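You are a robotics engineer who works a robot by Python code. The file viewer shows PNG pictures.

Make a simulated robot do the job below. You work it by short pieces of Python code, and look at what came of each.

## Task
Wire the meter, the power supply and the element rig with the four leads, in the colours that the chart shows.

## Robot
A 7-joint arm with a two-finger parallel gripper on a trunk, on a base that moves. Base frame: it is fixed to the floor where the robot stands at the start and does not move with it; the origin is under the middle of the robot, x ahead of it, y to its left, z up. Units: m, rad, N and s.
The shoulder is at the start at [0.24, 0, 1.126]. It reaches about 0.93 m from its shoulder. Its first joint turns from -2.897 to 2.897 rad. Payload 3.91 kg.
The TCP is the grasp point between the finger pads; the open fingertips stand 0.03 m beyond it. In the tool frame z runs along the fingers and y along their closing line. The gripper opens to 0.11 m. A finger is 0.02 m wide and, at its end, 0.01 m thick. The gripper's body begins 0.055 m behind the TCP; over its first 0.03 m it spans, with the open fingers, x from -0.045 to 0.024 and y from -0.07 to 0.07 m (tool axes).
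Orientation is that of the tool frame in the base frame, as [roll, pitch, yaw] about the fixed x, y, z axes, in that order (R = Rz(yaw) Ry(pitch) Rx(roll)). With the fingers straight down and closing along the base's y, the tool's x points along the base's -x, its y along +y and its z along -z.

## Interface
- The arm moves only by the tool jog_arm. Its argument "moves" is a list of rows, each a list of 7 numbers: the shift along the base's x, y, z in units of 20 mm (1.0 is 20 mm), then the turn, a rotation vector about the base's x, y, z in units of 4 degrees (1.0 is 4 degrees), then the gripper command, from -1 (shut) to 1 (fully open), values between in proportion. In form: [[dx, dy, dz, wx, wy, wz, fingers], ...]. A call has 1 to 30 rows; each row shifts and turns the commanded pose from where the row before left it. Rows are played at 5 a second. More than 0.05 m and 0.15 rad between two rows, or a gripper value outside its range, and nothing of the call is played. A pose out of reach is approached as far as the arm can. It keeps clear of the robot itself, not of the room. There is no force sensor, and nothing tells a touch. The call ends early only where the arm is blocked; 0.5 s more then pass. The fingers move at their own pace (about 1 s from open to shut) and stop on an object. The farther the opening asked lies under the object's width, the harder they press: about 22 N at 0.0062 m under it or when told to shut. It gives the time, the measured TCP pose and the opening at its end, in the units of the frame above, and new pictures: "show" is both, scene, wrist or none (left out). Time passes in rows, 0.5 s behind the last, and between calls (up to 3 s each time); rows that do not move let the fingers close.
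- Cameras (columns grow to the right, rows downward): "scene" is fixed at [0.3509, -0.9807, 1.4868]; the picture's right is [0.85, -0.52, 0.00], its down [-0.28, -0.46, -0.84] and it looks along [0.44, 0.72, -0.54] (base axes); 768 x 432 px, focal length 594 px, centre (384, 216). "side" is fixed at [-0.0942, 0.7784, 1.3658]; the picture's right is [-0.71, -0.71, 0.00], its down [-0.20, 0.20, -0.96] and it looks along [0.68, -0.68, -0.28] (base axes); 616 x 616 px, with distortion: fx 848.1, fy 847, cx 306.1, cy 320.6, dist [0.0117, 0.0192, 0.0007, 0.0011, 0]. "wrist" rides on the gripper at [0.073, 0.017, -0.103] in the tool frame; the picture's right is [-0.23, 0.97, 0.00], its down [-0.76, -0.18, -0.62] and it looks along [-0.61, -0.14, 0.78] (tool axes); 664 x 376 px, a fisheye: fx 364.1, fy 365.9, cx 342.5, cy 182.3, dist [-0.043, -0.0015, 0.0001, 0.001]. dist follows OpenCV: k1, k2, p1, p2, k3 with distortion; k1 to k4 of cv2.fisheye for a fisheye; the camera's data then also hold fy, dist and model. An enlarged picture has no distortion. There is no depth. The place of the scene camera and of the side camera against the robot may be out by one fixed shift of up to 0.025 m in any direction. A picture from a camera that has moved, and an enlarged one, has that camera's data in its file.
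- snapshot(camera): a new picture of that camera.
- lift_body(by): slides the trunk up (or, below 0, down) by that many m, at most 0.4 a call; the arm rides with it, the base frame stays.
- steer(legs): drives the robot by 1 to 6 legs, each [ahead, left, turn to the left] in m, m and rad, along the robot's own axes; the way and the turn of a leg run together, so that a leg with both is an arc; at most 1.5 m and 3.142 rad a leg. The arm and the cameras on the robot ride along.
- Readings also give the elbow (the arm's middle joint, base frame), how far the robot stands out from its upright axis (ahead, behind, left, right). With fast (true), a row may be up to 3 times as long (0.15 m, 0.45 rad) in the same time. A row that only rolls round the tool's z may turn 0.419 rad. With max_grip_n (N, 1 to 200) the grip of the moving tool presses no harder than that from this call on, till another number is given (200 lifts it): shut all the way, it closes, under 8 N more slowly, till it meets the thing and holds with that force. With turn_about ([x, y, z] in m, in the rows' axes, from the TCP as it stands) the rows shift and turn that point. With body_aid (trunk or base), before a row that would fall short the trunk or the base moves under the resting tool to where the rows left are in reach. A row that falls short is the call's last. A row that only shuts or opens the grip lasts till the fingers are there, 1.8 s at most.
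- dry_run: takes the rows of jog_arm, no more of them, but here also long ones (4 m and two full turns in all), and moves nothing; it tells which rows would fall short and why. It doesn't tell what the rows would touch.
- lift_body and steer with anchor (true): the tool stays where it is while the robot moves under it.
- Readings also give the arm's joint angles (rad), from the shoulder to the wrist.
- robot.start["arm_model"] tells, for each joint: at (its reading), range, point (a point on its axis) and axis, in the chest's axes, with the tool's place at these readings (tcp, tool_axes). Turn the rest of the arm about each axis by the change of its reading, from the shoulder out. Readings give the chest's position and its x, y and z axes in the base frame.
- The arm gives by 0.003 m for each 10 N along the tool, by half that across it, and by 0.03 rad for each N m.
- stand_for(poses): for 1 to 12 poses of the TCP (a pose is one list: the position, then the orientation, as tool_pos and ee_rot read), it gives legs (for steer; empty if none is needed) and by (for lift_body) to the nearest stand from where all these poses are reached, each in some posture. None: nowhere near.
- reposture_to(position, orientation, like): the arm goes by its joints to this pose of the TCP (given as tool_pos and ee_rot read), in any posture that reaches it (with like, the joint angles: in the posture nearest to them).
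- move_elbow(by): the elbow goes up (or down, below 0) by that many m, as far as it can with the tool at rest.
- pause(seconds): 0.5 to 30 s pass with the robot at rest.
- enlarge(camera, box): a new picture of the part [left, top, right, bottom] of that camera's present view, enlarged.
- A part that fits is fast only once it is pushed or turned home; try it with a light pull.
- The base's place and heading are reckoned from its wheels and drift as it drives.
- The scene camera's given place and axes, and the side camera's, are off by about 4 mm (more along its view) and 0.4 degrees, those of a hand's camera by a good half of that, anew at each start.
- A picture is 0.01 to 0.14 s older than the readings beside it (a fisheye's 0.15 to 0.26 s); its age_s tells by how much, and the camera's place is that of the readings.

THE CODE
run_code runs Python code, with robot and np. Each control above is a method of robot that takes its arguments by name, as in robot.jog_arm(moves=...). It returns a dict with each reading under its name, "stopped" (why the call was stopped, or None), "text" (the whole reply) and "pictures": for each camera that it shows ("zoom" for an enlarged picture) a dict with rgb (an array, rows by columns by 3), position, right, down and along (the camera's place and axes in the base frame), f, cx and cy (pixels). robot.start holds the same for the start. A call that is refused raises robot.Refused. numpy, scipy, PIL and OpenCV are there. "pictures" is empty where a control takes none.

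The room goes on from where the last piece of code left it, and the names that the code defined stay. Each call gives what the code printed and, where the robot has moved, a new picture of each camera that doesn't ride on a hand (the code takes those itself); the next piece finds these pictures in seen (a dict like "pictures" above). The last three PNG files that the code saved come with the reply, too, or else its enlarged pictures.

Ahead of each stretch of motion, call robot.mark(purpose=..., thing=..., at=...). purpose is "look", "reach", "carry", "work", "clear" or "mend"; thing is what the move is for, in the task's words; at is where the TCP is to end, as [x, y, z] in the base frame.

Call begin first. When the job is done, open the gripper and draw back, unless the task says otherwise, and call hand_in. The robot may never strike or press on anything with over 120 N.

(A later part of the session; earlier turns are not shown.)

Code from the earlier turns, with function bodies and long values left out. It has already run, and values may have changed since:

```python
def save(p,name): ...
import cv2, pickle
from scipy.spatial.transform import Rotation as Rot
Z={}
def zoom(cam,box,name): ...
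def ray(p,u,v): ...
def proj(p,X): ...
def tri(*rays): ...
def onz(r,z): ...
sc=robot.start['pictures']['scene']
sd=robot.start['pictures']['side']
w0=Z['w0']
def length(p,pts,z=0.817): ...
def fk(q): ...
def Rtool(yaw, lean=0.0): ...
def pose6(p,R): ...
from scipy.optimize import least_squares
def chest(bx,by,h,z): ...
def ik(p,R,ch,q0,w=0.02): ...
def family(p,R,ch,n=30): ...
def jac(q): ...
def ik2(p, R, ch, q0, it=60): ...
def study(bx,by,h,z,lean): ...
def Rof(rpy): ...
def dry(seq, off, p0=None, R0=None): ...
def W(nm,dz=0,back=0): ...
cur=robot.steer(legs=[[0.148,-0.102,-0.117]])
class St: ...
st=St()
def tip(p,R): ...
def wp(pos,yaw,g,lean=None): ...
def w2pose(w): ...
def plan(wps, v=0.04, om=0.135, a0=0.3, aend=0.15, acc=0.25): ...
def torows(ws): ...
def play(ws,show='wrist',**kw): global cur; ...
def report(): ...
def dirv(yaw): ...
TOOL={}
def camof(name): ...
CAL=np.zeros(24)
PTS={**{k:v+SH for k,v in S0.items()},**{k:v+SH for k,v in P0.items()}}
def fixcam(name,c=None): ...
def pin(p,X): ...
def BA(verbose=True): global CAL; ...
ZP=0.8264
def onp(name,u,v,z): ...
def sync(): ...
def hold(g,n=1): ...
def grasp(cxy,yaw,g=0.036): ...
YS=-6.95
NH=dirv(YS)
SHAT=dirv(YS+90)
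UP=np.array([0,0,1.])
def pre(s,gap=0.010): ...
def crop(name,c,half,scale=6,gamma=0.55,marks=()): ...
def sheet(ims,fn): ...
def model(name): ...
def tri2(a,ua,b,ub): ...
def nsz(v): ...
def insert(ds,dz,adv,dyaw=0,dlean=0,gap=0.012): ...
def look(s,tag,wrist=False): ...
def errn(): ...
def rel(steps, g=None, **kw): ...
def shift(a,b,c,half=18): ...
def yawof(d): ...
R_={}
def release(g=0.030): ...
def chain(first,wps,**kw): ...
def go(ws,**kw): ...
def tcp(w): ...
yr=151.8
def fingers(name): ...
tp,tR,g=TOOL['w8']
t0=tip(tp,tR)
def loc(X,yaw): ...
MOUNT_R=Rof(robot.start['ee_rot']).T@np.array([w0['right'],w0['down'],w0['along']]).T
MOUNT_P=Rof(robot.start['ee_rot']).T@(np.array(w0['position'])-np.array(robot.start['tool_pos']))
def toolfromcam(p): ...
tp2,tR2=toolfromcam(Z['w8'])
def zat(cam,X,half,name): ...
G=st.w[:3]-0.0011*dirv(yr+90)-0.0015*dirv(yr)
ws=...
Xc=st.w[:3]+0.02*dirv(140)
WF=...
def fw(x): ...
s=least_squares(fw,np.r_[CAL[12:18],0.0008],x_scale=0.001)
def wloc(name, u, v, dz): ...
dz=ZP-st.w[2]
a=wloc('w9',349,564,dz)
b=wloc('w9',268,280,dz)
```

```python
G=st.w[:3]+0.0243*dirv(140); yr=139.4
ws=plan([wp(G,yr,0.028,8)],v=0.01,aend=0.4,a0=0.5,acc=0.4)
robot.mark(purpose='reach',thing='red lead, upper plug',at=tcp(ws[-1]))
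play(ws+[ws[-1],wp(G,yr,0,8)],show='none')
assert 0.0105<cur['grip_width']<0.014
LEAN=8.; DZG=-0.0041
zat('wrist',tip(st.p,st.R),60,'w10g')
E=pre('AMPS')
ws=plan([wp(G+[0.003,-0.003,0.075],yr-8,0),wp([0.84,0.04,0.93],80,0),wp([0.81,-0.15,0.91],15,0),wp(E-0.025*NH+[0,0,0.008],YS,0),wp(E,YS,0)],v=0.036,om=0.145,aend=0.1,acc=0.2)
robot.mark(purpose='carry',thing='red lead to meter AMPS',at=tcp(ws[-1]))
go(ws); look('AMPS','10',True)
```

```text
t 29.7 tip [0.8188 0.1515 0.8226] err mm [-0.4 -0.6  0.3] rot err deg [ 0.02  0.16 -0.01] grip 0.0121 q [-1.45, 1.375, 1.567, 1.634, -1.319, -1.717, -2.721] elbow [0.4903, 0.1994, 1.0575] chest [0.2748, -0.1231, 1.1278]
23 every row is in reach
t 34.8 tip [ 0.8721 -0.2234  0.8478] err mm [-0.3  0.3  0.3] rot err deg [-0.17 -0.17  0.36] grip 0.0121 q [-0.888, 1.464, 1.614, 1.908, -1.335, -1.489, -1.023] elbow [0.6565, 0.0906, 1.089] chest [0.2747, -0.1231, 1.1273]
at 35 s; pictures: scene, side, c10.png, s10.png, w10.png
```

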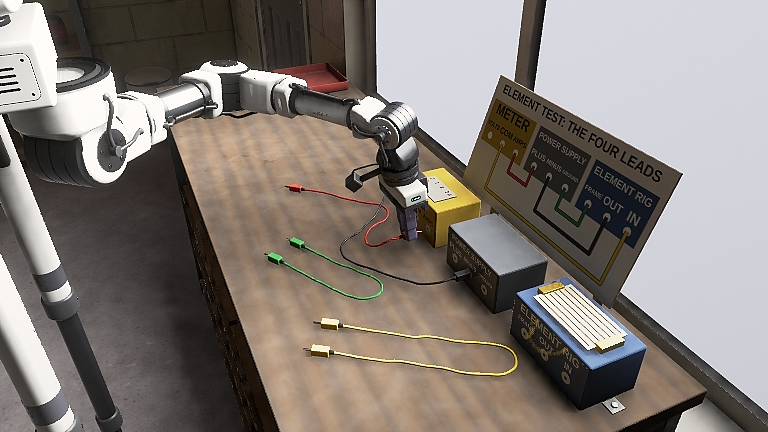

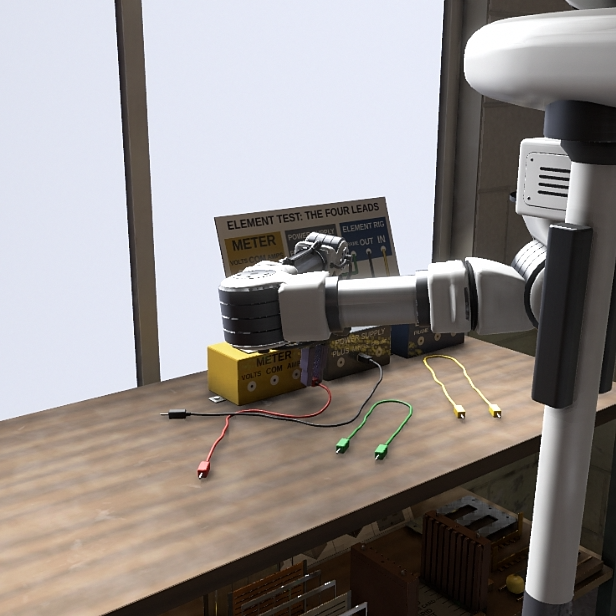

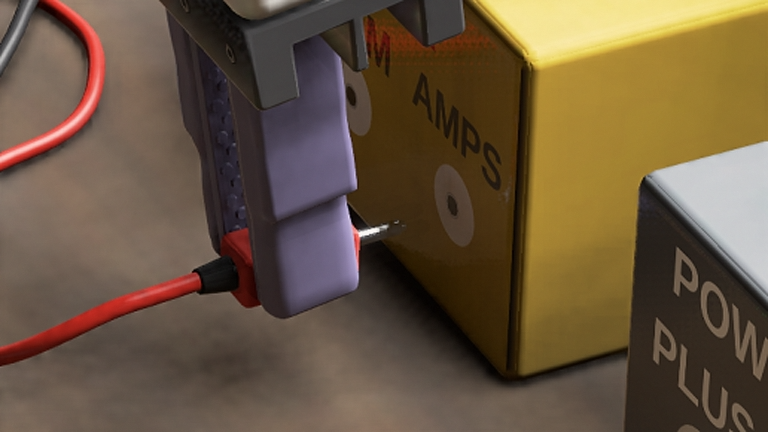

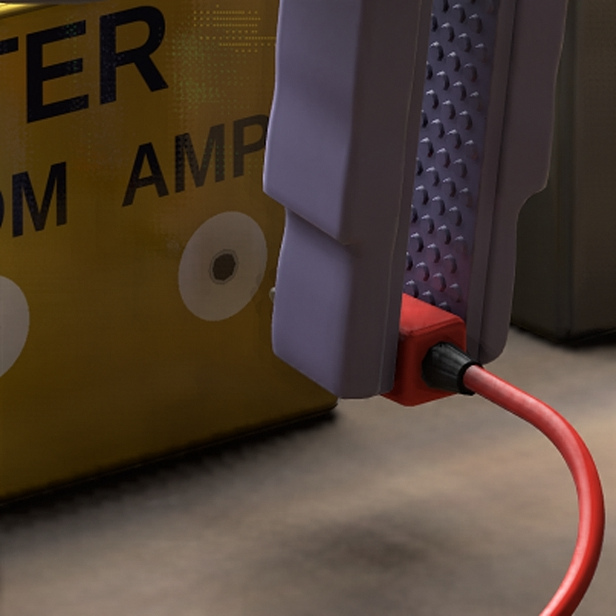

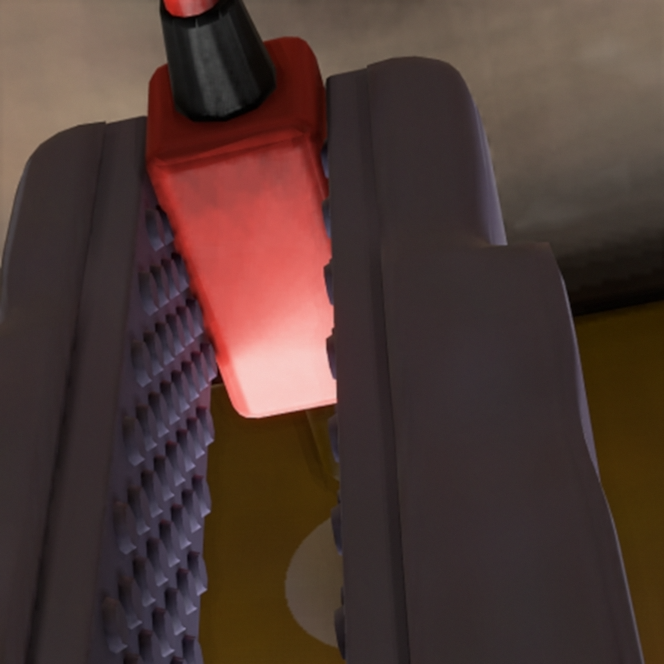

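```python
def magnify(s,tag):
    ims=[];ims2=[]
    for n in ('c'+tag,'s'+tag):
        p=fixcam(n); a,b=model(n); u=(pin(p,a-0.003*NH)+pin(p,PTS[s]))/2
        ims.append(crop(n,u,60,5)); ims2.append(crop(n,pin(p,b),40,5,0.6))
    sheet(ims,'m.png'); sheet(ims2,'m2.png')
magnify('AMPS','10')
```

```text
at 35 s; pictures: m.png, m2.png
```

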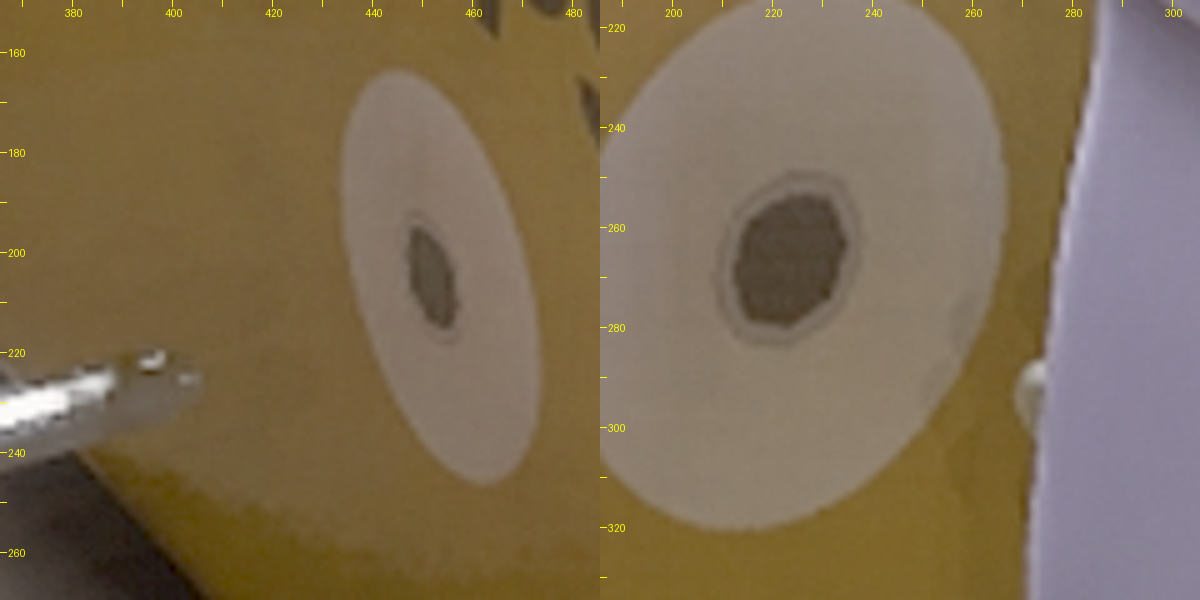

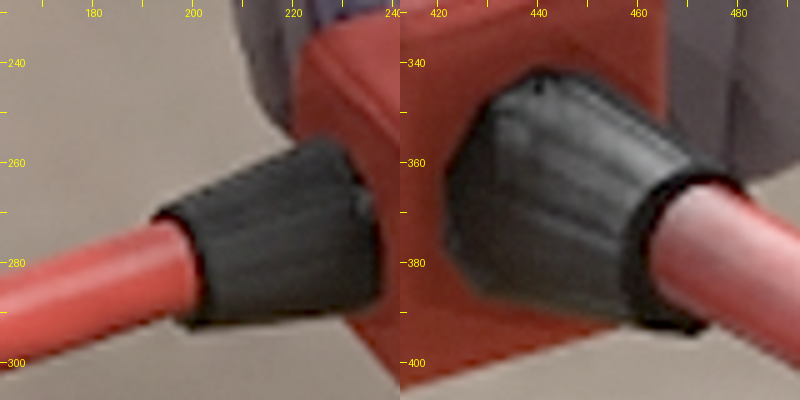

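```python
M={}
def measure(tag,sock,ball,boot):
    c,s='c'+tag,'s'+tag
    So,e0=tri2(c,sock[0],s,sock[1]); Pt,e1=tri2(c,ball[0],s,ball[1]); Bo,e2=tri2(c,boot[0],s,boot[1])
    d=Pt-Bo; yw=np.degrees(np.arctan2(d@SHAT,d@NH)); pt=np.degrees(np.arctan2(d[2],d@NH))
    print('gaps',np.round([e0[0]*1e3,e1[0]*1e3,e2[0]*1e3],2),'ball-socket',nsz(Pt-So),'boot-socket',nsz(Bo-So),'yaw %.2f pitch %.2f len %.4f'%(yw,pt,np.linalg.norm(d)))
    M.update(So=So,Pt=Pt,Bo=Bo,yaw=yw,pitch=pt)
measure('10',[(452,205),(223.3,266.3)],[(397,227.3),(278.8,295)],[(196.5,281.7),(470.5,377.5)])
```

```text
gaps [0.04 0.11 0.15] ball-socket [-13.65  -0.83  -1.26] boot-socket [-61.64  -1.46  -1.13] yaw 0.76 pitch -0.15 len 0.0480
at 35 s; pictures: none, as the robot has not moved
```

```python
def seat(label,press=0.0058,ky=0.8,kp=0.8):
    dyaw=-ky*M['yaw']; dl=-kp*M['pitch']; e=M['Pt']-M['So']
    ds=-(e@SHAT)-0.026*np.radians(dyaw); dz=-e[2]-0.026*np.radians(dl)
    gap=-(e@NH)-0.002; adv=-((M['Bo']-M['So'])@NH)-0.0354
    w0=st.w.copy(); zc=-0.004*np.sin(np.radians(LEAN))*0.7
    def at(a,f=1,z=0):
        w=w0.copy(); w[:3]+=a*NH+f*(ds*SHAT+dz*UP)+z*UP; w[3]+=f*dyaw; w[4]+=f*dl; return w
    a1=gap-0.005; ws=[at(a1*0.45,0.75),at(a1)]
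    n=int(np.ceil((adv+press-a1)/0.003))
    ws+=[at(x,1,zc*np.clip((x-gap-0.004)/0.01,0,1)) for x in np.linspace(a1,adv+press,n+1)[1:]]
    print('ds %.2f dz %.2f adv %.1f dyaw %.2f dlean %.2f'%(ds*1e3,dz*1e3,adv*1e3,dyaw,dl))
    robot.mark(purpose='work',thing=label,at=tcp(ws[-1]))
    play(ws,show='none'); errn(); M['zc']=zc; M['press']=press
def depth(tag,prev,bootc,boots):
    # follow the sleeve from picture prev to picture tag
    out=[]
    for cam,uv in (('c',bootc),('s',boots)):
        p=fixcam(cam+tag); g=pin(p,M['So']-0.0354*NH)
        A=np.asarray(Z[cam+prev]['rgb']).astype('float32'); B=np.asarray(Z[cam+tag]['rgb']).astype('float32')
        u,v=int(round(uv[0])),int(round(uv[1])); h=18; m=35; gu,gv=int(round(g[0])),int(round(g[1]))
        Rr=cv2.matchTemplate(B[gv-h-m:gv+h+m,gu-h-m:gu+h+m],A[v-h:v+h,u-h:u+h],cv2.TM_CCOEFF_NORMED); _,mx,_,(x,y)=cv2.minMaxLoc(Rr)
        out.append((gu-m+x+uv[0]-u,gv-m+y+uv[1]-v)); print(cam,'match %.2f'%mx,out[-1],'seated at',g)
    Bo,e=tri2('c'+tag,out[0],'s'+tag,out[1]); print('boot-socket',nsz(Bo-M['So']),'gap %.2f'%(e[0]*1e3)); return out
seat('red plug into meter AMPS'); look('AMPS','11'); bt=depth('11','10',(196.5,281.7),(470.5,377.5))
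```

```text
ds 1.10 dz 1.20 adv 26.2 dyaw -0.61 dlean 0.12
t 37.3 tip [ 0.8983 -0.2262  0.8483] err mm [-5.8  0.2 -0.1] rot err deg [-0.1   0.35 -0.23] grip 0.012 q [-0.843, 1.461, 1.599, 1.799, -1.353, -1.487, -0.937] elbow [0.6632, 0.0774, 1.0871] chest [0.2738, -0.1229, 1.1266]
err n,s,z [-5.79 -0.48 -0.06]
c match 0.77 (302.5, 242.70000000000005) seated at [304.9379 243.968 ]
s match 0.95 (356.5, 326.5) seated at [359.6971 327.0248]
boot-socket [-35.58   0.64   0.14] gap 0.16
at 37 s; pictures: scene, side, c11.png, s11.png
```

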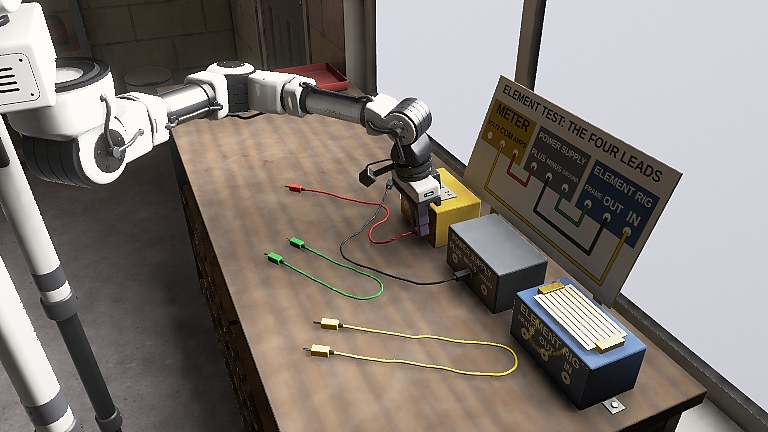

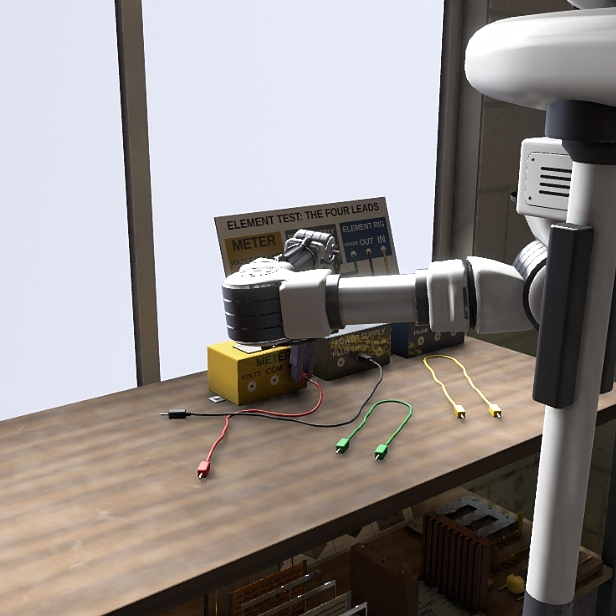

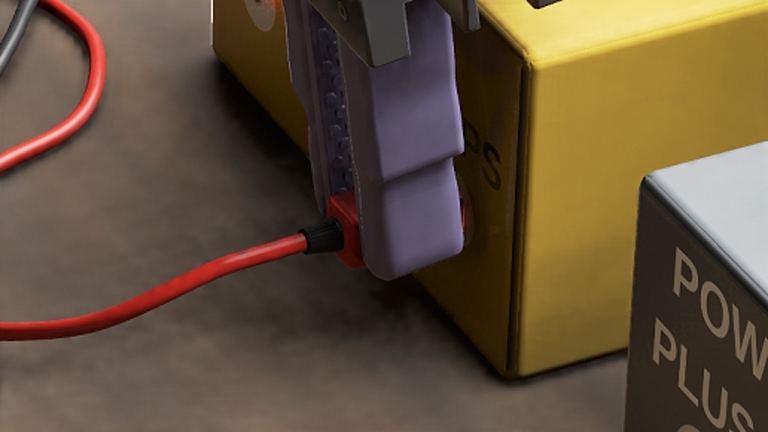

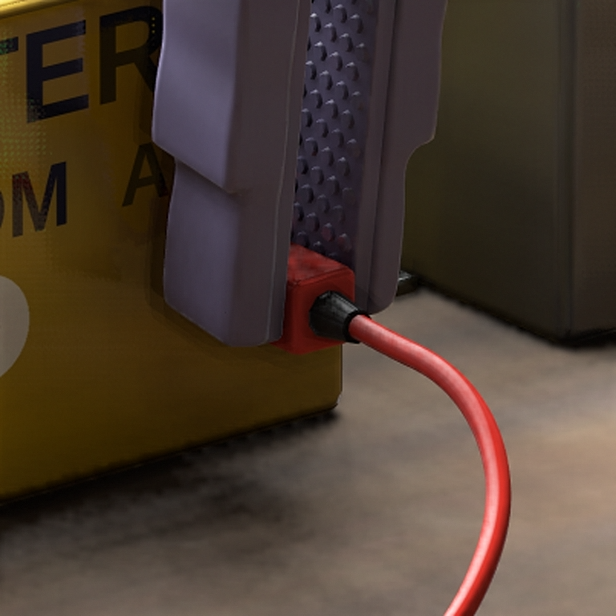

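```python
def pull(label,tag,prev,bt):
    b=M['press']+0.0013
    robot.mark(purpose='work',thing=label,at=list(map(float,st.p-b*NH)))
    rel([(-b*0.6,0,-M['zc']*0.6),(-b,0,-M['zc'])],show='none'); errn()
    for cam in 'cs':
        # same crop as before
        pass
    look(M['s'],tag)
    print('sleeve moved px',shift('c'+prev,'c'+tag,bt[0]),shift('s'+prev,'s'+tag,bt[1]))
M['s']='AMPS'
pull('light pull on the red plug in AMPS','12','11',bt)
zoom('side',[150,385,250,485],'s12b'); zoom('scene',[335,165,442,225],'c12b')
```

```text
t 37.9 tip [ 0.8983 -0.2262  0.8479] err mm [ 0.8 -0.5 -0.8] rot err deg [-0.26 -0.38 -0.24] grip 0.012 q [-0.852, 1.459, 1.599, 1.817, -1.337, -1.482, -0.948] elbow [0.6601, 0.0797, 1.0844] chest [0.2754, -0.1236, 1.1256]
err n,s,z [ 0.9  -0.43 -0.84]
sleeve moved px (np.float32(-0.05), np.float32(2.22), 0.98) (np.float32(-0.07), np.float32(3.05), 0.98)
at 38 s; pictures: scene, side, s12.png, s12b.png, c12b.png
```

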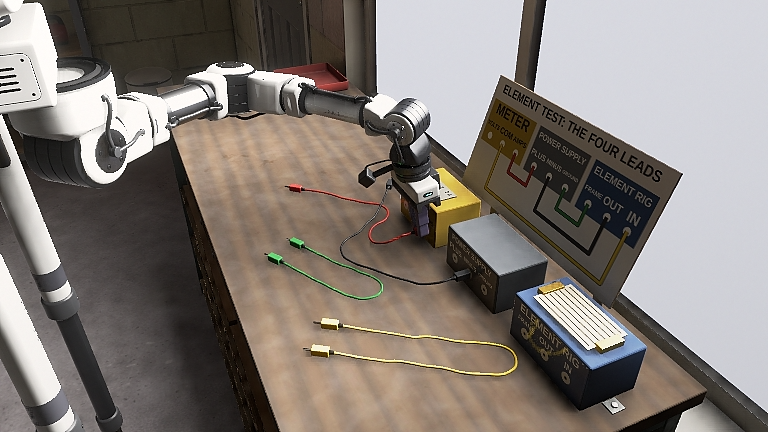

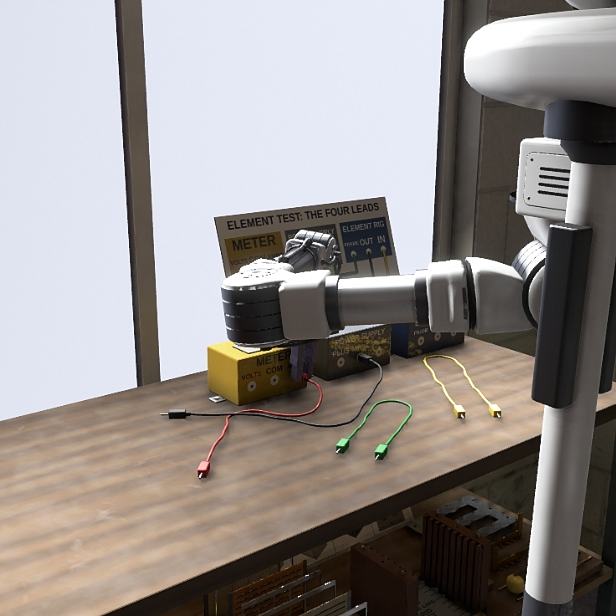

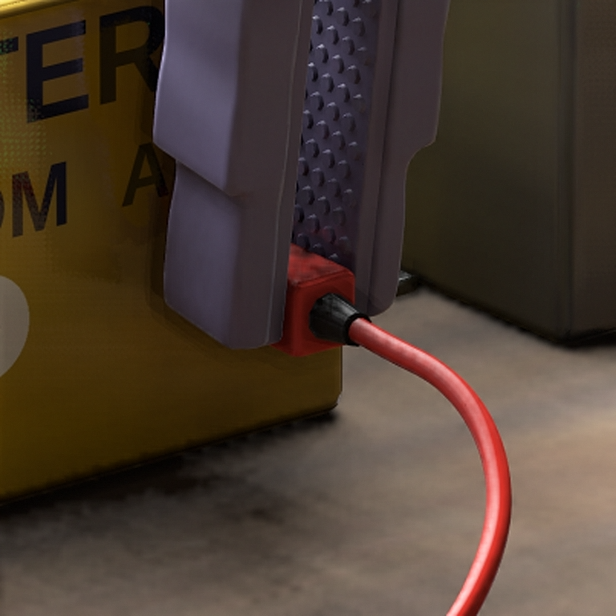

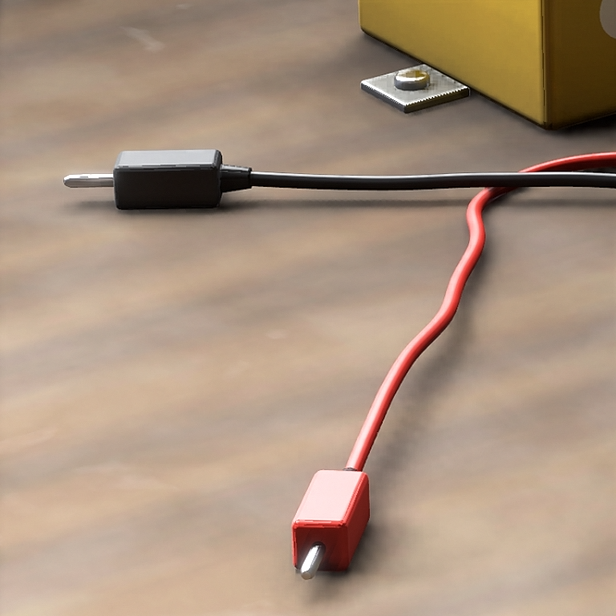

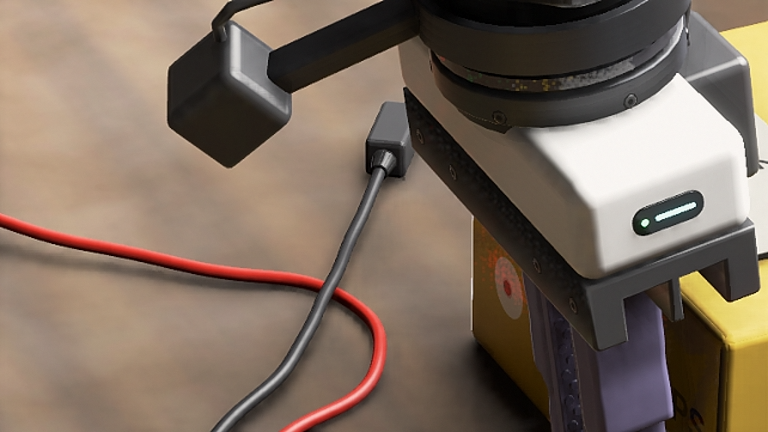

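```python
zoom('scene',[285,300,413,372],'c12y'); zoom('scene',[255,228,390,304],'c12g')
print('yellow moved',shift('c_y','c12y',(330,152)),shift('c_y','c12y',(280,314)),'green',shift('c_g','c12g',(270,102)),shift('c_g','c12g',(150,190)))
PL={}
def setplug(k,a,b):
    y=yawof(a-b); c=(a+b)/2-0.003*dirv(y); PL[k]=(c,y); print(k,c,'yaw %.1f len %.4f'%(y,np.linalg.norm(a-b)))
setplug('y1',onp('c_y',170,135,ZP),onp('c_y',350,155,ZP)); setplug('y2',onp('c_y',107,294,ZP),onp('c_y',296,317,ZP))
setplug('g1',onp('c_g',178,63,ZP),onp('c_g',289,109,ZP)); setplug('g2',onp('c_g',54,148,ZP),onp('c_g',167,198,ZP))
setplug('b1',onp('s12b',64,181,ZP),onp('s12b',251,178,ZP))
chn=(np.array(cur['chest position']),np.array(cur['chest axes']).T)
def ikw(w,q0):
    p,R=w2pose(w); return ik2(p,R,chn,q0)
qa=np.array(cur['joint angles']); print('model check',chn[0]+chn[1]@fk(qa)[0],cur['tool_pos'])
wA=wp(st.w[:3]+[-0.04,0,0.075],YS,0.036); qA,e=ikw(wA,qa); print(qA,e)
c,y=PL['y1']; wB=wp([c[0],c[1],0.90],y,0.036); qB,e=ikw(wB,[-0.4,1.6,1.8,2.1,1.4,1.5,-1.0]); print(qB,e)
pA,pB=w2pose(wA)[0],w2pose(wB)[0]
for t in np.linspace(0,1,9):
    p,R,pts,_=fk(qA+(qB-qA)*t); p=chn[0]+chn[1]@p; R=chn[1]@R; u=(pB-pA)/np.linalg.norm(pB-pA); d=p-pA
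    print(round(t,2),p,'off line %.2f'%np.linalg.norm(d-(d@u)*u),'cam',p+R@MOUNT_P)
```

```text
yellow moved (np.float32(-0.01), np.float32(-0.02), 1.0) (np.float32(0.13), np.float32(-0.0), 0.99) green (np.float32(0.0), np.float32(-0.02), 0.99) (np.float32(0.04), np.float32(-0.01), 1.0)
y1 [ 0.6405 -0.3419  0.8264] yaw 139.5 len 0.0496
y2 [ 0.6011 -0.3869  0.8264] yaw 139.2 len 0.0496
g1 [ 0.6885 -0.1077  0.8264] yaw 115.2 len 0.0493
g2 [ 0.6337 -0.1318  0.8264] yaw 115.0 len 0.0496
b1 [ 0.9615 -0.0045  0.8264] yaw 47.5 len 0.0496
model check [ 0.8936 -0.2247  0.8775] [0.8939, -0.2255, 0.8776]
[-0.8998  1.5665  1.4867  1.9609 -1.4778 -1.5804 -1.0471] 2.6544834410442017e-16
[-0.5769  1.6959  1.6081  2.2648  1.3746  1.5279 -1.0768] 2.1372751747670144e-16
0.0 [ 0.8532 -0.225   0.9535] off line 0.00 cam [ 0.7675 -0.1984  1.0456]
0.12 [ 0.9202 -0.2992  0.9909] off line 0.10 cam [ 0.8107 -0.2428  1.0275]
0.25 [ 0.9336 -0.3839  1.0602] off line 0.21 cam [ 0.8429 -0.2952  1.0392]
0.38 [ 0.8787 -0.4626  1.1231] off line 0.28 cam [ 0.8451 -0.3522  1.0665]
0.5 [ 0.7746 -0.5122  1.144 ] off line 0.30 cam [ 0.8138 -0.4031  1.0885]
0.62 [ 0.6649 -0.5163  1.1098] off line 0.24 cam [ 0.763  -0.4358  1.0896]
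0.75 [ 0.596  -0.4764  1.0374] off line 0.15 cam [ 0.7166 -0.4449  1.0686]
0.88 [ 0.5922 -0.4109  0.9645] off line 0.05 cam [ 0.6942 -0.4341  1.0392]
1.0 [ 0.6437 -0.3446  0.9297] off line 0.00 cam [ 0.7003 -0.4141  1.0218]
at 38 s; pictures: c12y.png, c12g.png
```

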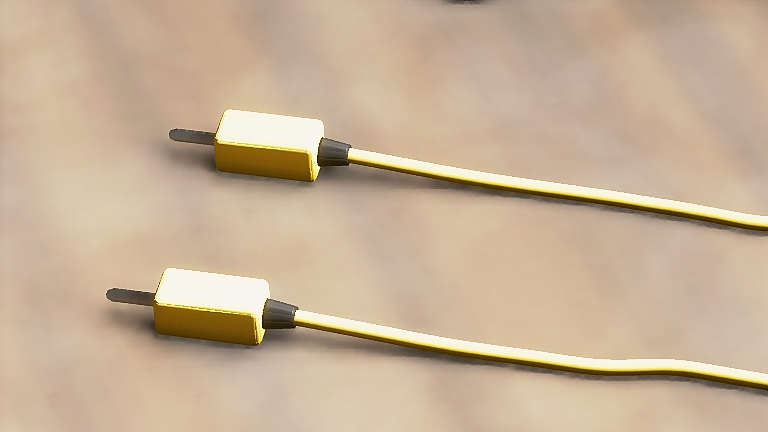

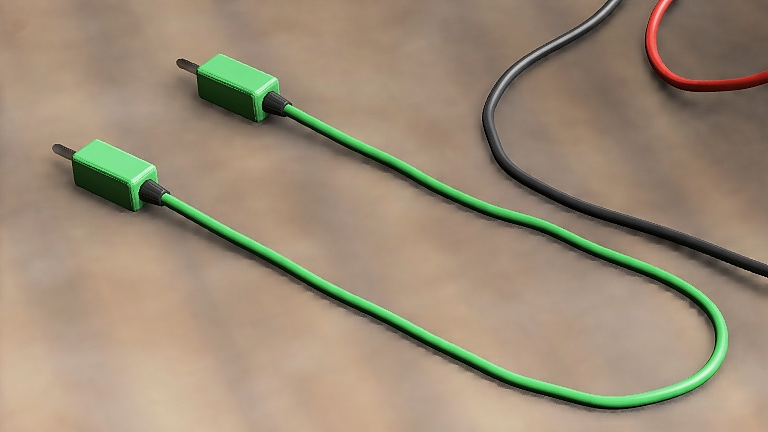

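```python
G=st.w[:3].copy()
ws=chain(release(),[wp(G+[-0.008,0,0.06],YS,0.034),wp([0.77,-0.255,0.965],YS,0.036)],v=0.04,aend=0.3)
robot.mark(purpose='clear',thing='red plug in AMPS',at=tcp(ws[-1]))
go(ws,show='none')
c,y=PL['y1']; wB=wp([c[0],c[1],0.915],y,0.036); qB,e=ikw(wB,qB); pB,RB=w2pose(wB)
robot.mark(purpose='reach',thing='yellow lead, first plug',at=tcp(wp([c[0],c[1],ZP+DZG],y,0)))
try:
    cur=robot.reposture_to(position=list(map(float,pB)),orientation=list(map(float,Rot.from_matrix(RB).as_euler('xyz'))),like=list(map(float,qB)))
    st.w=wB.copy(); st.p,st.R=pB,RB; print(cur['text']); report()
except robot.Refused as ex:
    print('refused',ex)
```

```text
10 every row is in reach
t 41.1 tip [ 0.7708 -0.2551  0.9652] err mm [ 0.6 -0.1  0.2] rot err deg [ 0.06 -0.26 -0.06] grip 0.036 q [-0.904, 1.611, 1.382, 2.206, -1.576, -1.662, -1.288] elbow [0.6522, 0.0962, 1.1447] chest [0.275, -0.1233, 1.1264]
time: 45.9
tool_pos: [0.6446, -0.345, 0.945]
ee_rot: [-3.139, 0.143, -0.705]
grip_width: 0.036
joint angles: [-0.578, 1.73, 1.581, 2.255, 1.328, 1.534, -1.068]
elbow: [0.7072, -0.0065, 1.1806]
trunk travel left (down, up): [-0.641, 0.041]
robot x, y, heading: [0.1366, -0.109, -0.114]
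stands out: [0.631, 0.34, 0.34, 0.34]
chest position: [0.2751, -0.1233, 1.1264]
chest axes: [[0.9938, -0.1114, 0.0], [0.1114, 0.9938, 0.0], [0.0, 0.0, 1.0]]
t 45.9 tip [ 0.6414 -0.3422  0.9153] err mm [ 0.9 -0.4  0.3] rot err deg [0.24 0.05 0.1 ] grip 0.036 q [-0.578, 1.73, 1.581, 2.255, 1.328, 1.534, -1.068] elbow [0.7072, -0.0065, 1.1806] chest [0.2751, -0.1233, 1.1264]
at 46 s; pictures: scene, side
```

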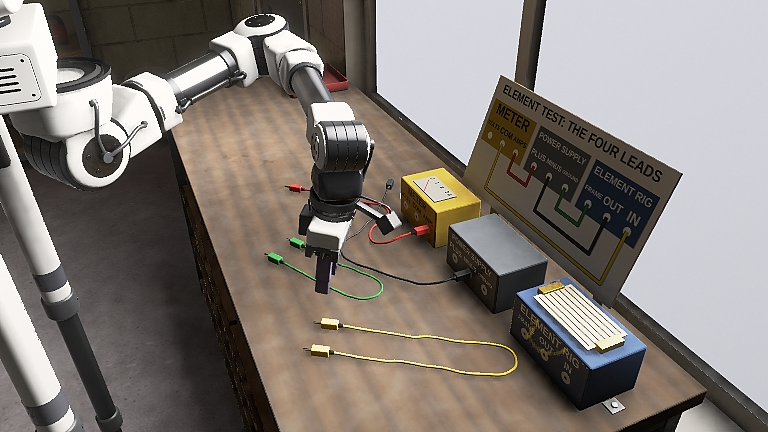

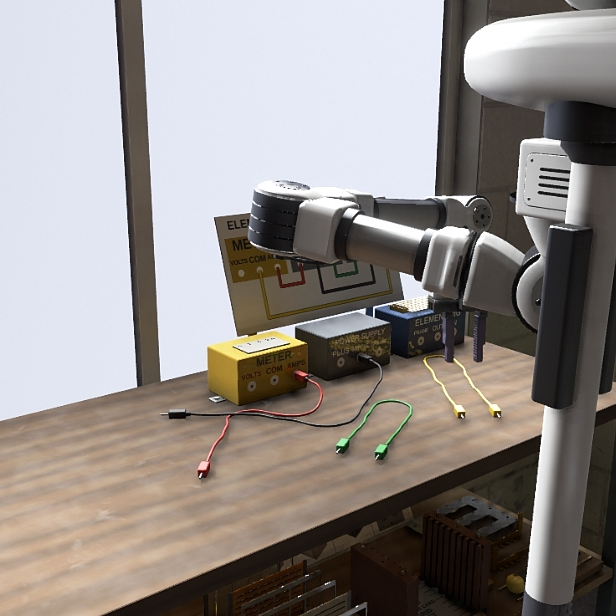

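```python
c,y=PL['y1']
zat('side',st.w[:3],28,'s13'); zat('scene',st.w[:3],24,'c13'); zat('wrist',c,50,'w13')
print(fingers('s13'),fingers('c13'))
p=fixcam('w13'); print('pred tip/boot',pin(p,c+0.0278*dirv(y)),pin(p,c-0.0218*dirv(y)))
```

```text
{(-1, -1): array([177.8, 318.5]), (-1, 1): array([429.6, 312.6]), (1, -1): array([143.8, 292.7]), (1, 1): array([392.2, 286.9])} {(-1, -1): array([355.2, 141. ]), (-1, 1): array([300.3, 278.4]), (1, -1): array([466.7, 165.1]), (1, 1): array([415.7, 303.5])}
pred tip/boot [365.5575 569.8234] [243.8017  88.3232]
at 46 s; pictures: s13.png, c13.png, w13.png
```

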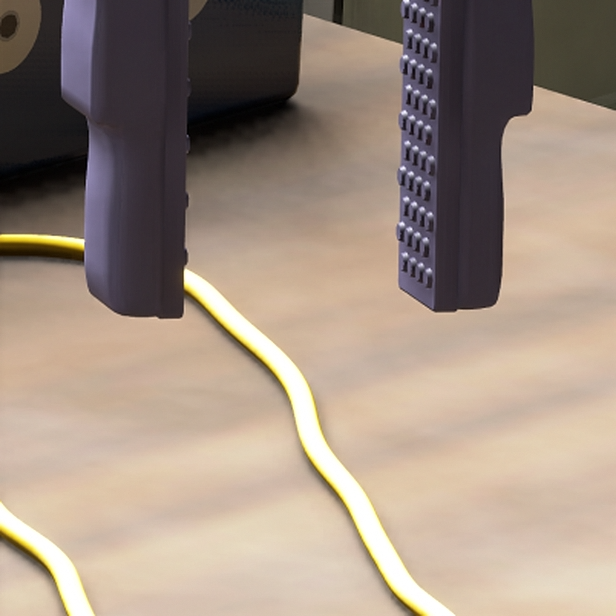

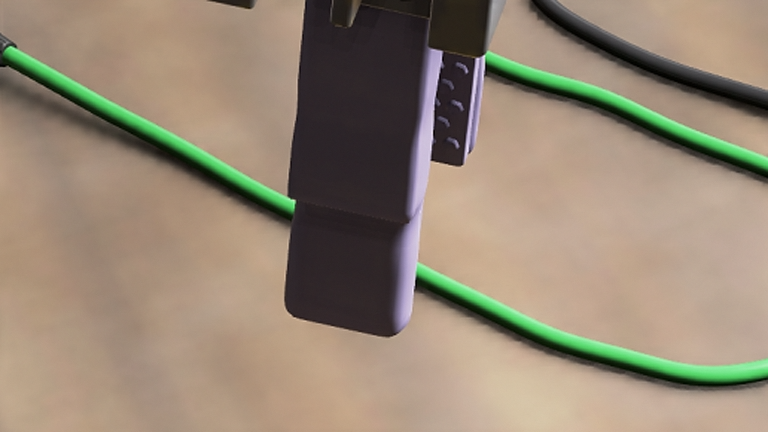

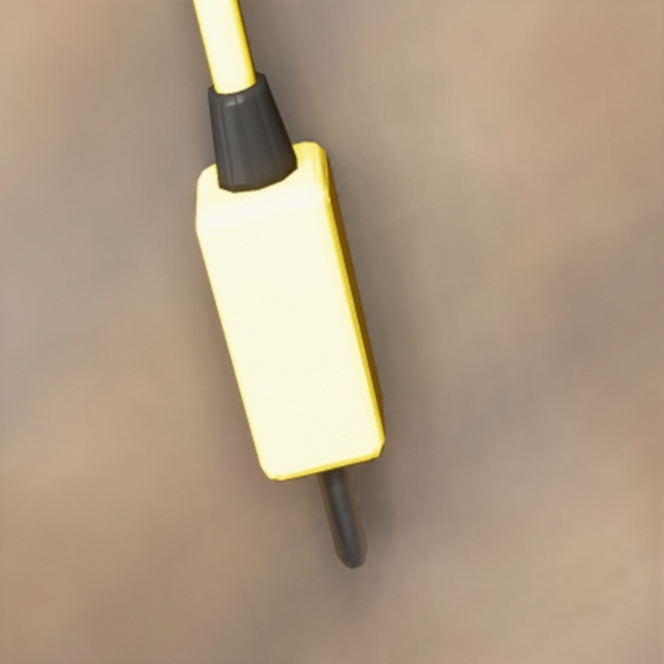

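```python
def pre(s,gap=0.010): return PTS[s]-(0.028+gap-0.001)*NH+(DZG+0.0008)*UP
def pick(c,y,via,label,g=0.034,**kw):
    G=np.array([c[0],c[1],ZP+DZG])
    ws=plan(list(via)+[wp(G+[0,0,0.035],y,g),wp(G,y,g)],aend=0.1,acc=0.22,**kw)
    robot.mark(purpose='reach',thing=label,at=tcp(ws[-1]))
    go(ws+[ws[-1],wp(G,y,0)],show='none')
    assert 0.0105<cur['grip_width']<0.014, 'grip'
    return G
def carry(s,via,label,**kw):
    E=pre(s)
    ws=plan(list(via)+[wp(E-0.022*NH+[0,0,0.010],YS,0),wp(E,YS,0)],v=0.036,om=0.145,aend=0.1,acc=0.2,**kw)
    robot.mark(purpose='carry',thing=label,at=tcp(ws[-1])); go(ws,show='none'); M['s']=s
c,y=PL['y1']; c=c-0.0008*dirv(y+90)
G=pick(c,y,[],'yellow lead, first plug',v=0.03)
carry('IN',[wp(G+[0.003,-0.003,0.08],y-8,0),wp([0.70,-0.45,0.95],75,0),wp([0.76,-0.60,0.92],10,0)],'yellow lead to element rig IN')
look('IN','14',True); magnify('IN','14')
```

```text
9 every row is in reach
t 48.2 tip [ 0.6422 -0.3419  0.8222] err mm [ 1.1 -0.7 -0.1] rot err deg [ 0.25 -0.11  0.08] grip 0.012 q [-0.543, 1.625, 1.81, 2.232, 1.55, 1.417, -1.079] elbow [0.7156, -0.0161, 1.1398] chest [0.2751, -0.1233, 1.1264]
23 every row is in reach
t 53.3 tip [ 0.825  -0.6303  0.8468] err mm [ 1.1 -0.1 -1.6] rot err deg [ 0.05  0.15 -0.07] grip 0.012 q [0.202, 1.564, 1.695, 1.112, 1.656, 1.424, 1.822] elbow [0.7044, -0.2779, 1.1181] chest [0.275, -0.1239, 1.1255]
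at 53 s; pictures: scene, side, w14.png, m.png, m2.png
```

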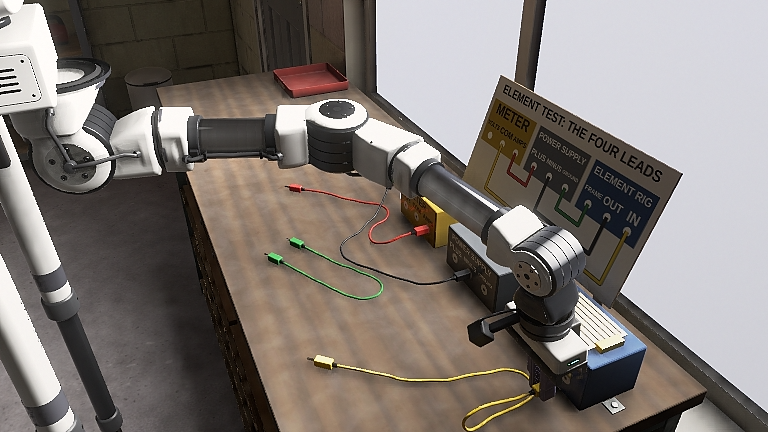

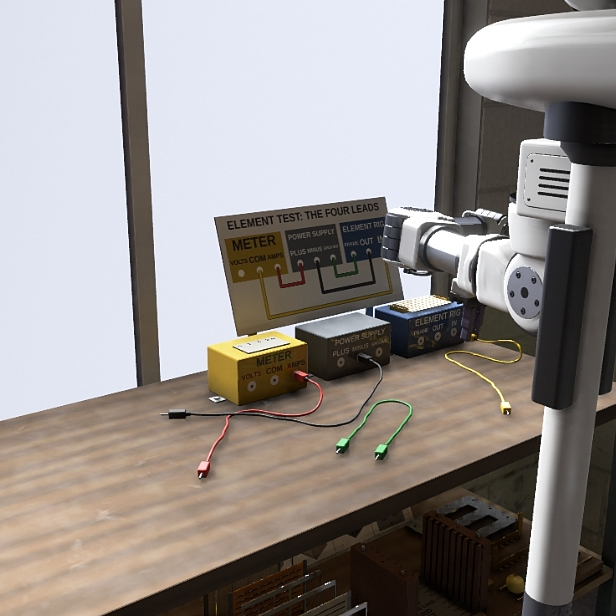

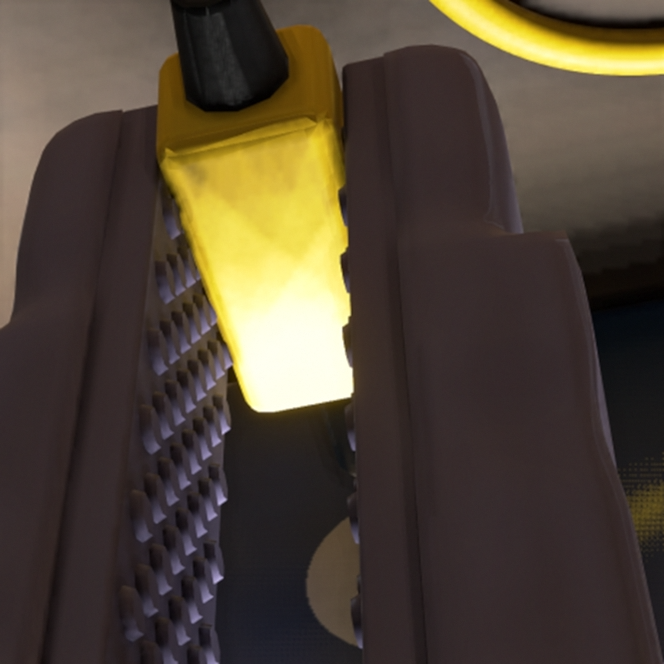

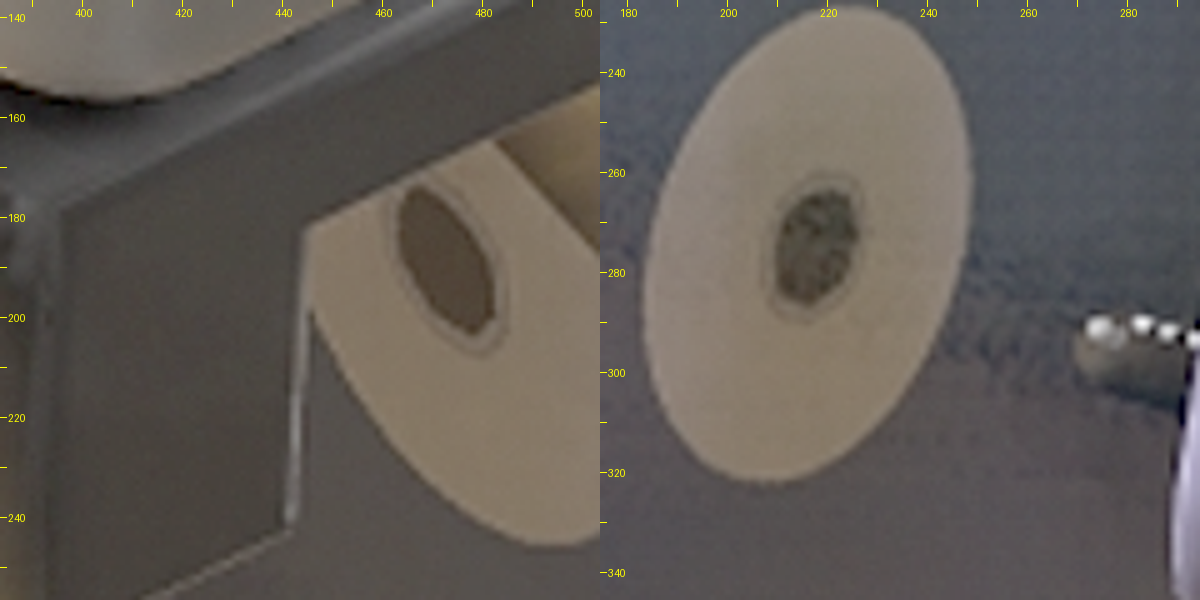

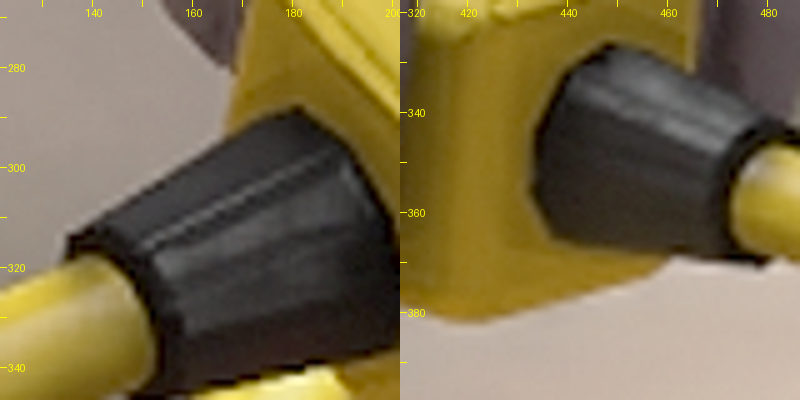

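```python
def measure2(tag,sock,ball,boot,L=0.0479):
    # ball: (scene px or None, side px or None); length and hand heading fill in what is hidden
    c,s='c'+tag,'s'+tag; pc,ps=fixcam(c),fixcam(s)
    So=tri2(c,sock[0],s,sock[1])[0] if sock[0] and sock[1] else PTS[M['s']].copy()
    ty=yawof(-Rof(cur['ee_rot'])[:,0])-YS; tl=np.degrees(np.arcsin(Rof(cur['ee_rot'])[2,0]*-1))-LEAN
    def pts(x):
        d=np.cos(x[4])*(np.cos(x[3])*NH+np.sin(x[3])*SHAT)+np.sin(x[4])*UP; return x[:3]+x[5]*d,x[:3]
    def f(x):
        Pt,Bo=pts(x); r=[]
        for p,so,ba,bo in ((pc,sock[0],ball[0],boot[0]),(ps,sock[1],ball[1],boot[1])):
            off=np.array(so)-pin(p,So) if so else np.zeros(2)
            if ba: r+=list((pin(p,Pt)+off-ba)/1.0)
            if bo: r+=list((pin(p,Bo)+off-bo)/1.2)
        return np.r_[r,(x[5]-L)/0.00025,(np.degrees(x[3])-ty)/0.6,(np.degrees(x[4])-tl)/1.5]
    x=least_squares(f,np.r_[So-0.06*NH,0,0,L],x_scale=[1e-3]*3+[0.02,0.02,1e-3]); Pt,Bo=pts(x.x)
    print('res',np.round(x.fun,1),'hand yaw %.2f lean %.2f'%(ty,tl))
    M.update(So=So,Pt=Pt,Bo=Bo,yaw=np.degrees(x.x[3]),pitch=np.degrees(x.x[4]))
    print('ball-socket',nsz(Pt-So),'boot-socket',nsz(Bo-So),'yaw %.2f pitch %.2f len %.4f'%(M['yaw'],M['pitch'],x.x[5]))
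measure2('14',[(472.7,188.5),(217.5,275)],[None,(277.5,296)],[(145.5,330.5),(479.5,356)])
sheet([crop('c14',(170,315),60,5,0.6)],'m.png')
```

```text
res [ 0.3 -0.6  0.6  0.  -0.2  0.5  0.7  1.2 -0.1] hand yaw -0.07 lean -0.15
ball-socket [-14.25  -0.94  -0.77] boot-socket [-62.31  -1.47  -0.52] yaw 0.62 pitch -0.30 len 0.0481
at 53 s; pictures: m.png
```

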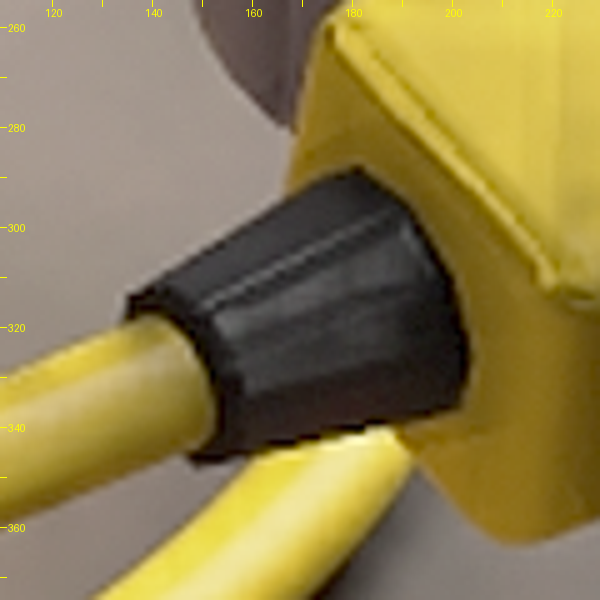

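```python
seat('yellow plug into element rig IN',ky=0.5); look('IN','15'); bt=depth('15','14',(145.5,330.5),(479.5,356))
```

```text
ds 1.08 dz 0.66 adv 26.9 dyaw -0.31 dlean 0.24
t 55.6 tip [ 0.8503 -0.6331  0.8481] err mm [-5.9 -0.1 -0.5] rot err deg [ 0.18  0.72 -0.27] grip 0.012 q [0.236, 1.557, 1.688, 0.981, 1.639, 1.421, 1.93] elbow [0.7013, -0.2892, 1.1154] chest [0.2748, -0.124, 1.1255]
err n,s,z [-5.84 -0.78 -0.51]
c match 0.94 (277.5, 263.5) seated at [286.5789 261.3692]
s match 0.97 (366.5, 319) seated at [362.3721 321.1604]
boot-socket [-36.87   0.18   0.51] gap 0.36
at 56 s; pictures: scene, side, c15.png, s15.png
```

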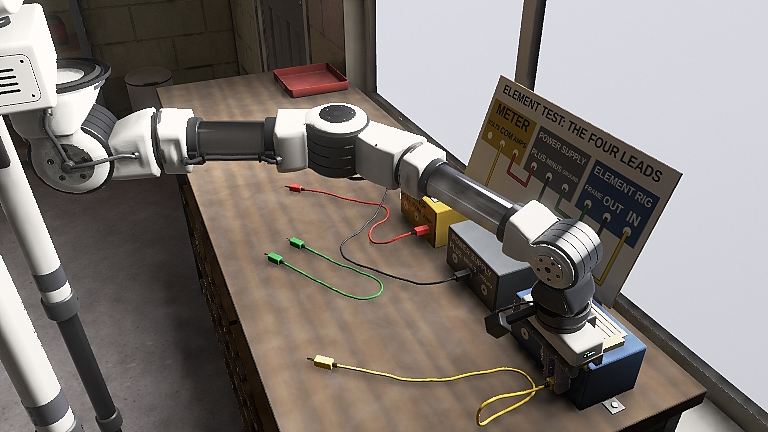

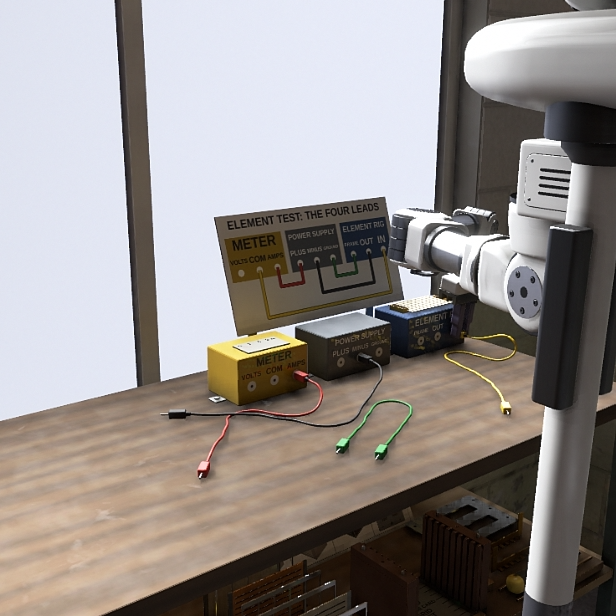

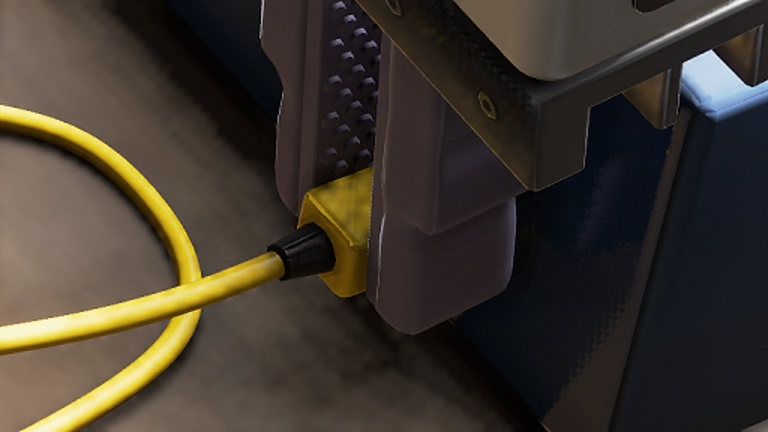

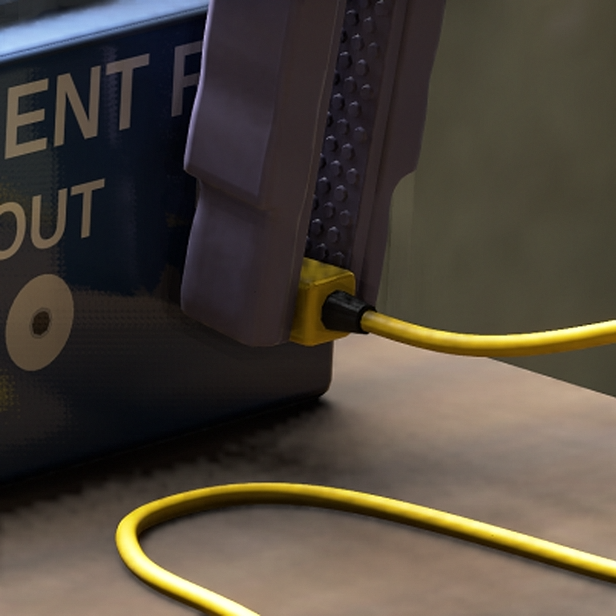

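```python
def more(a,dz=-0.0003,dl=0.3):
    w=st.w.copy(); w[:3]+=a*NH+dz*UP; w[4]+=dl; play([(st.w+w)/2,w],show='none'); errn(); M['press']+=a; M['zc']+=dz
more(0.0022); look('IN','16'); bt=depth('16','14',(145.5,330.5),(479.5,356))
print(shift('c15','c16',(285,260)),shift('s15','s16',(358,316)))
```

```text
t 56.2 tip [ 0.8502 -0.6331  0.848 ] err mm [-7.9  0.1 -0.2] rot err deg [ 0.25  1.24 -0.21] grip 0.012 q [0.241, 1.555, 1.688, 0.972, 1.637, 1.422, 1.934] elbow [0.703, -0.292, 1.1139] chest [0.2741, -0.1222, 1.1256]
err n,s,z [-7.87 -0.88 -0.18]
c match 0.93 (285.5, 260.5) seated at [286.5789 261.3692]
s match 0.94 (361.5, 317) seated at [362.3721 321.1604]
boot-socket [-35.5    0.07   0.58] gap 0.30
(np.float32(7.69), np.float32(-3.14), 0.98) (np.float32(-5.15), np.float32(-2.37), 0.95)
at 56 s; pictures: scene, side, c16.png, s16.png
```

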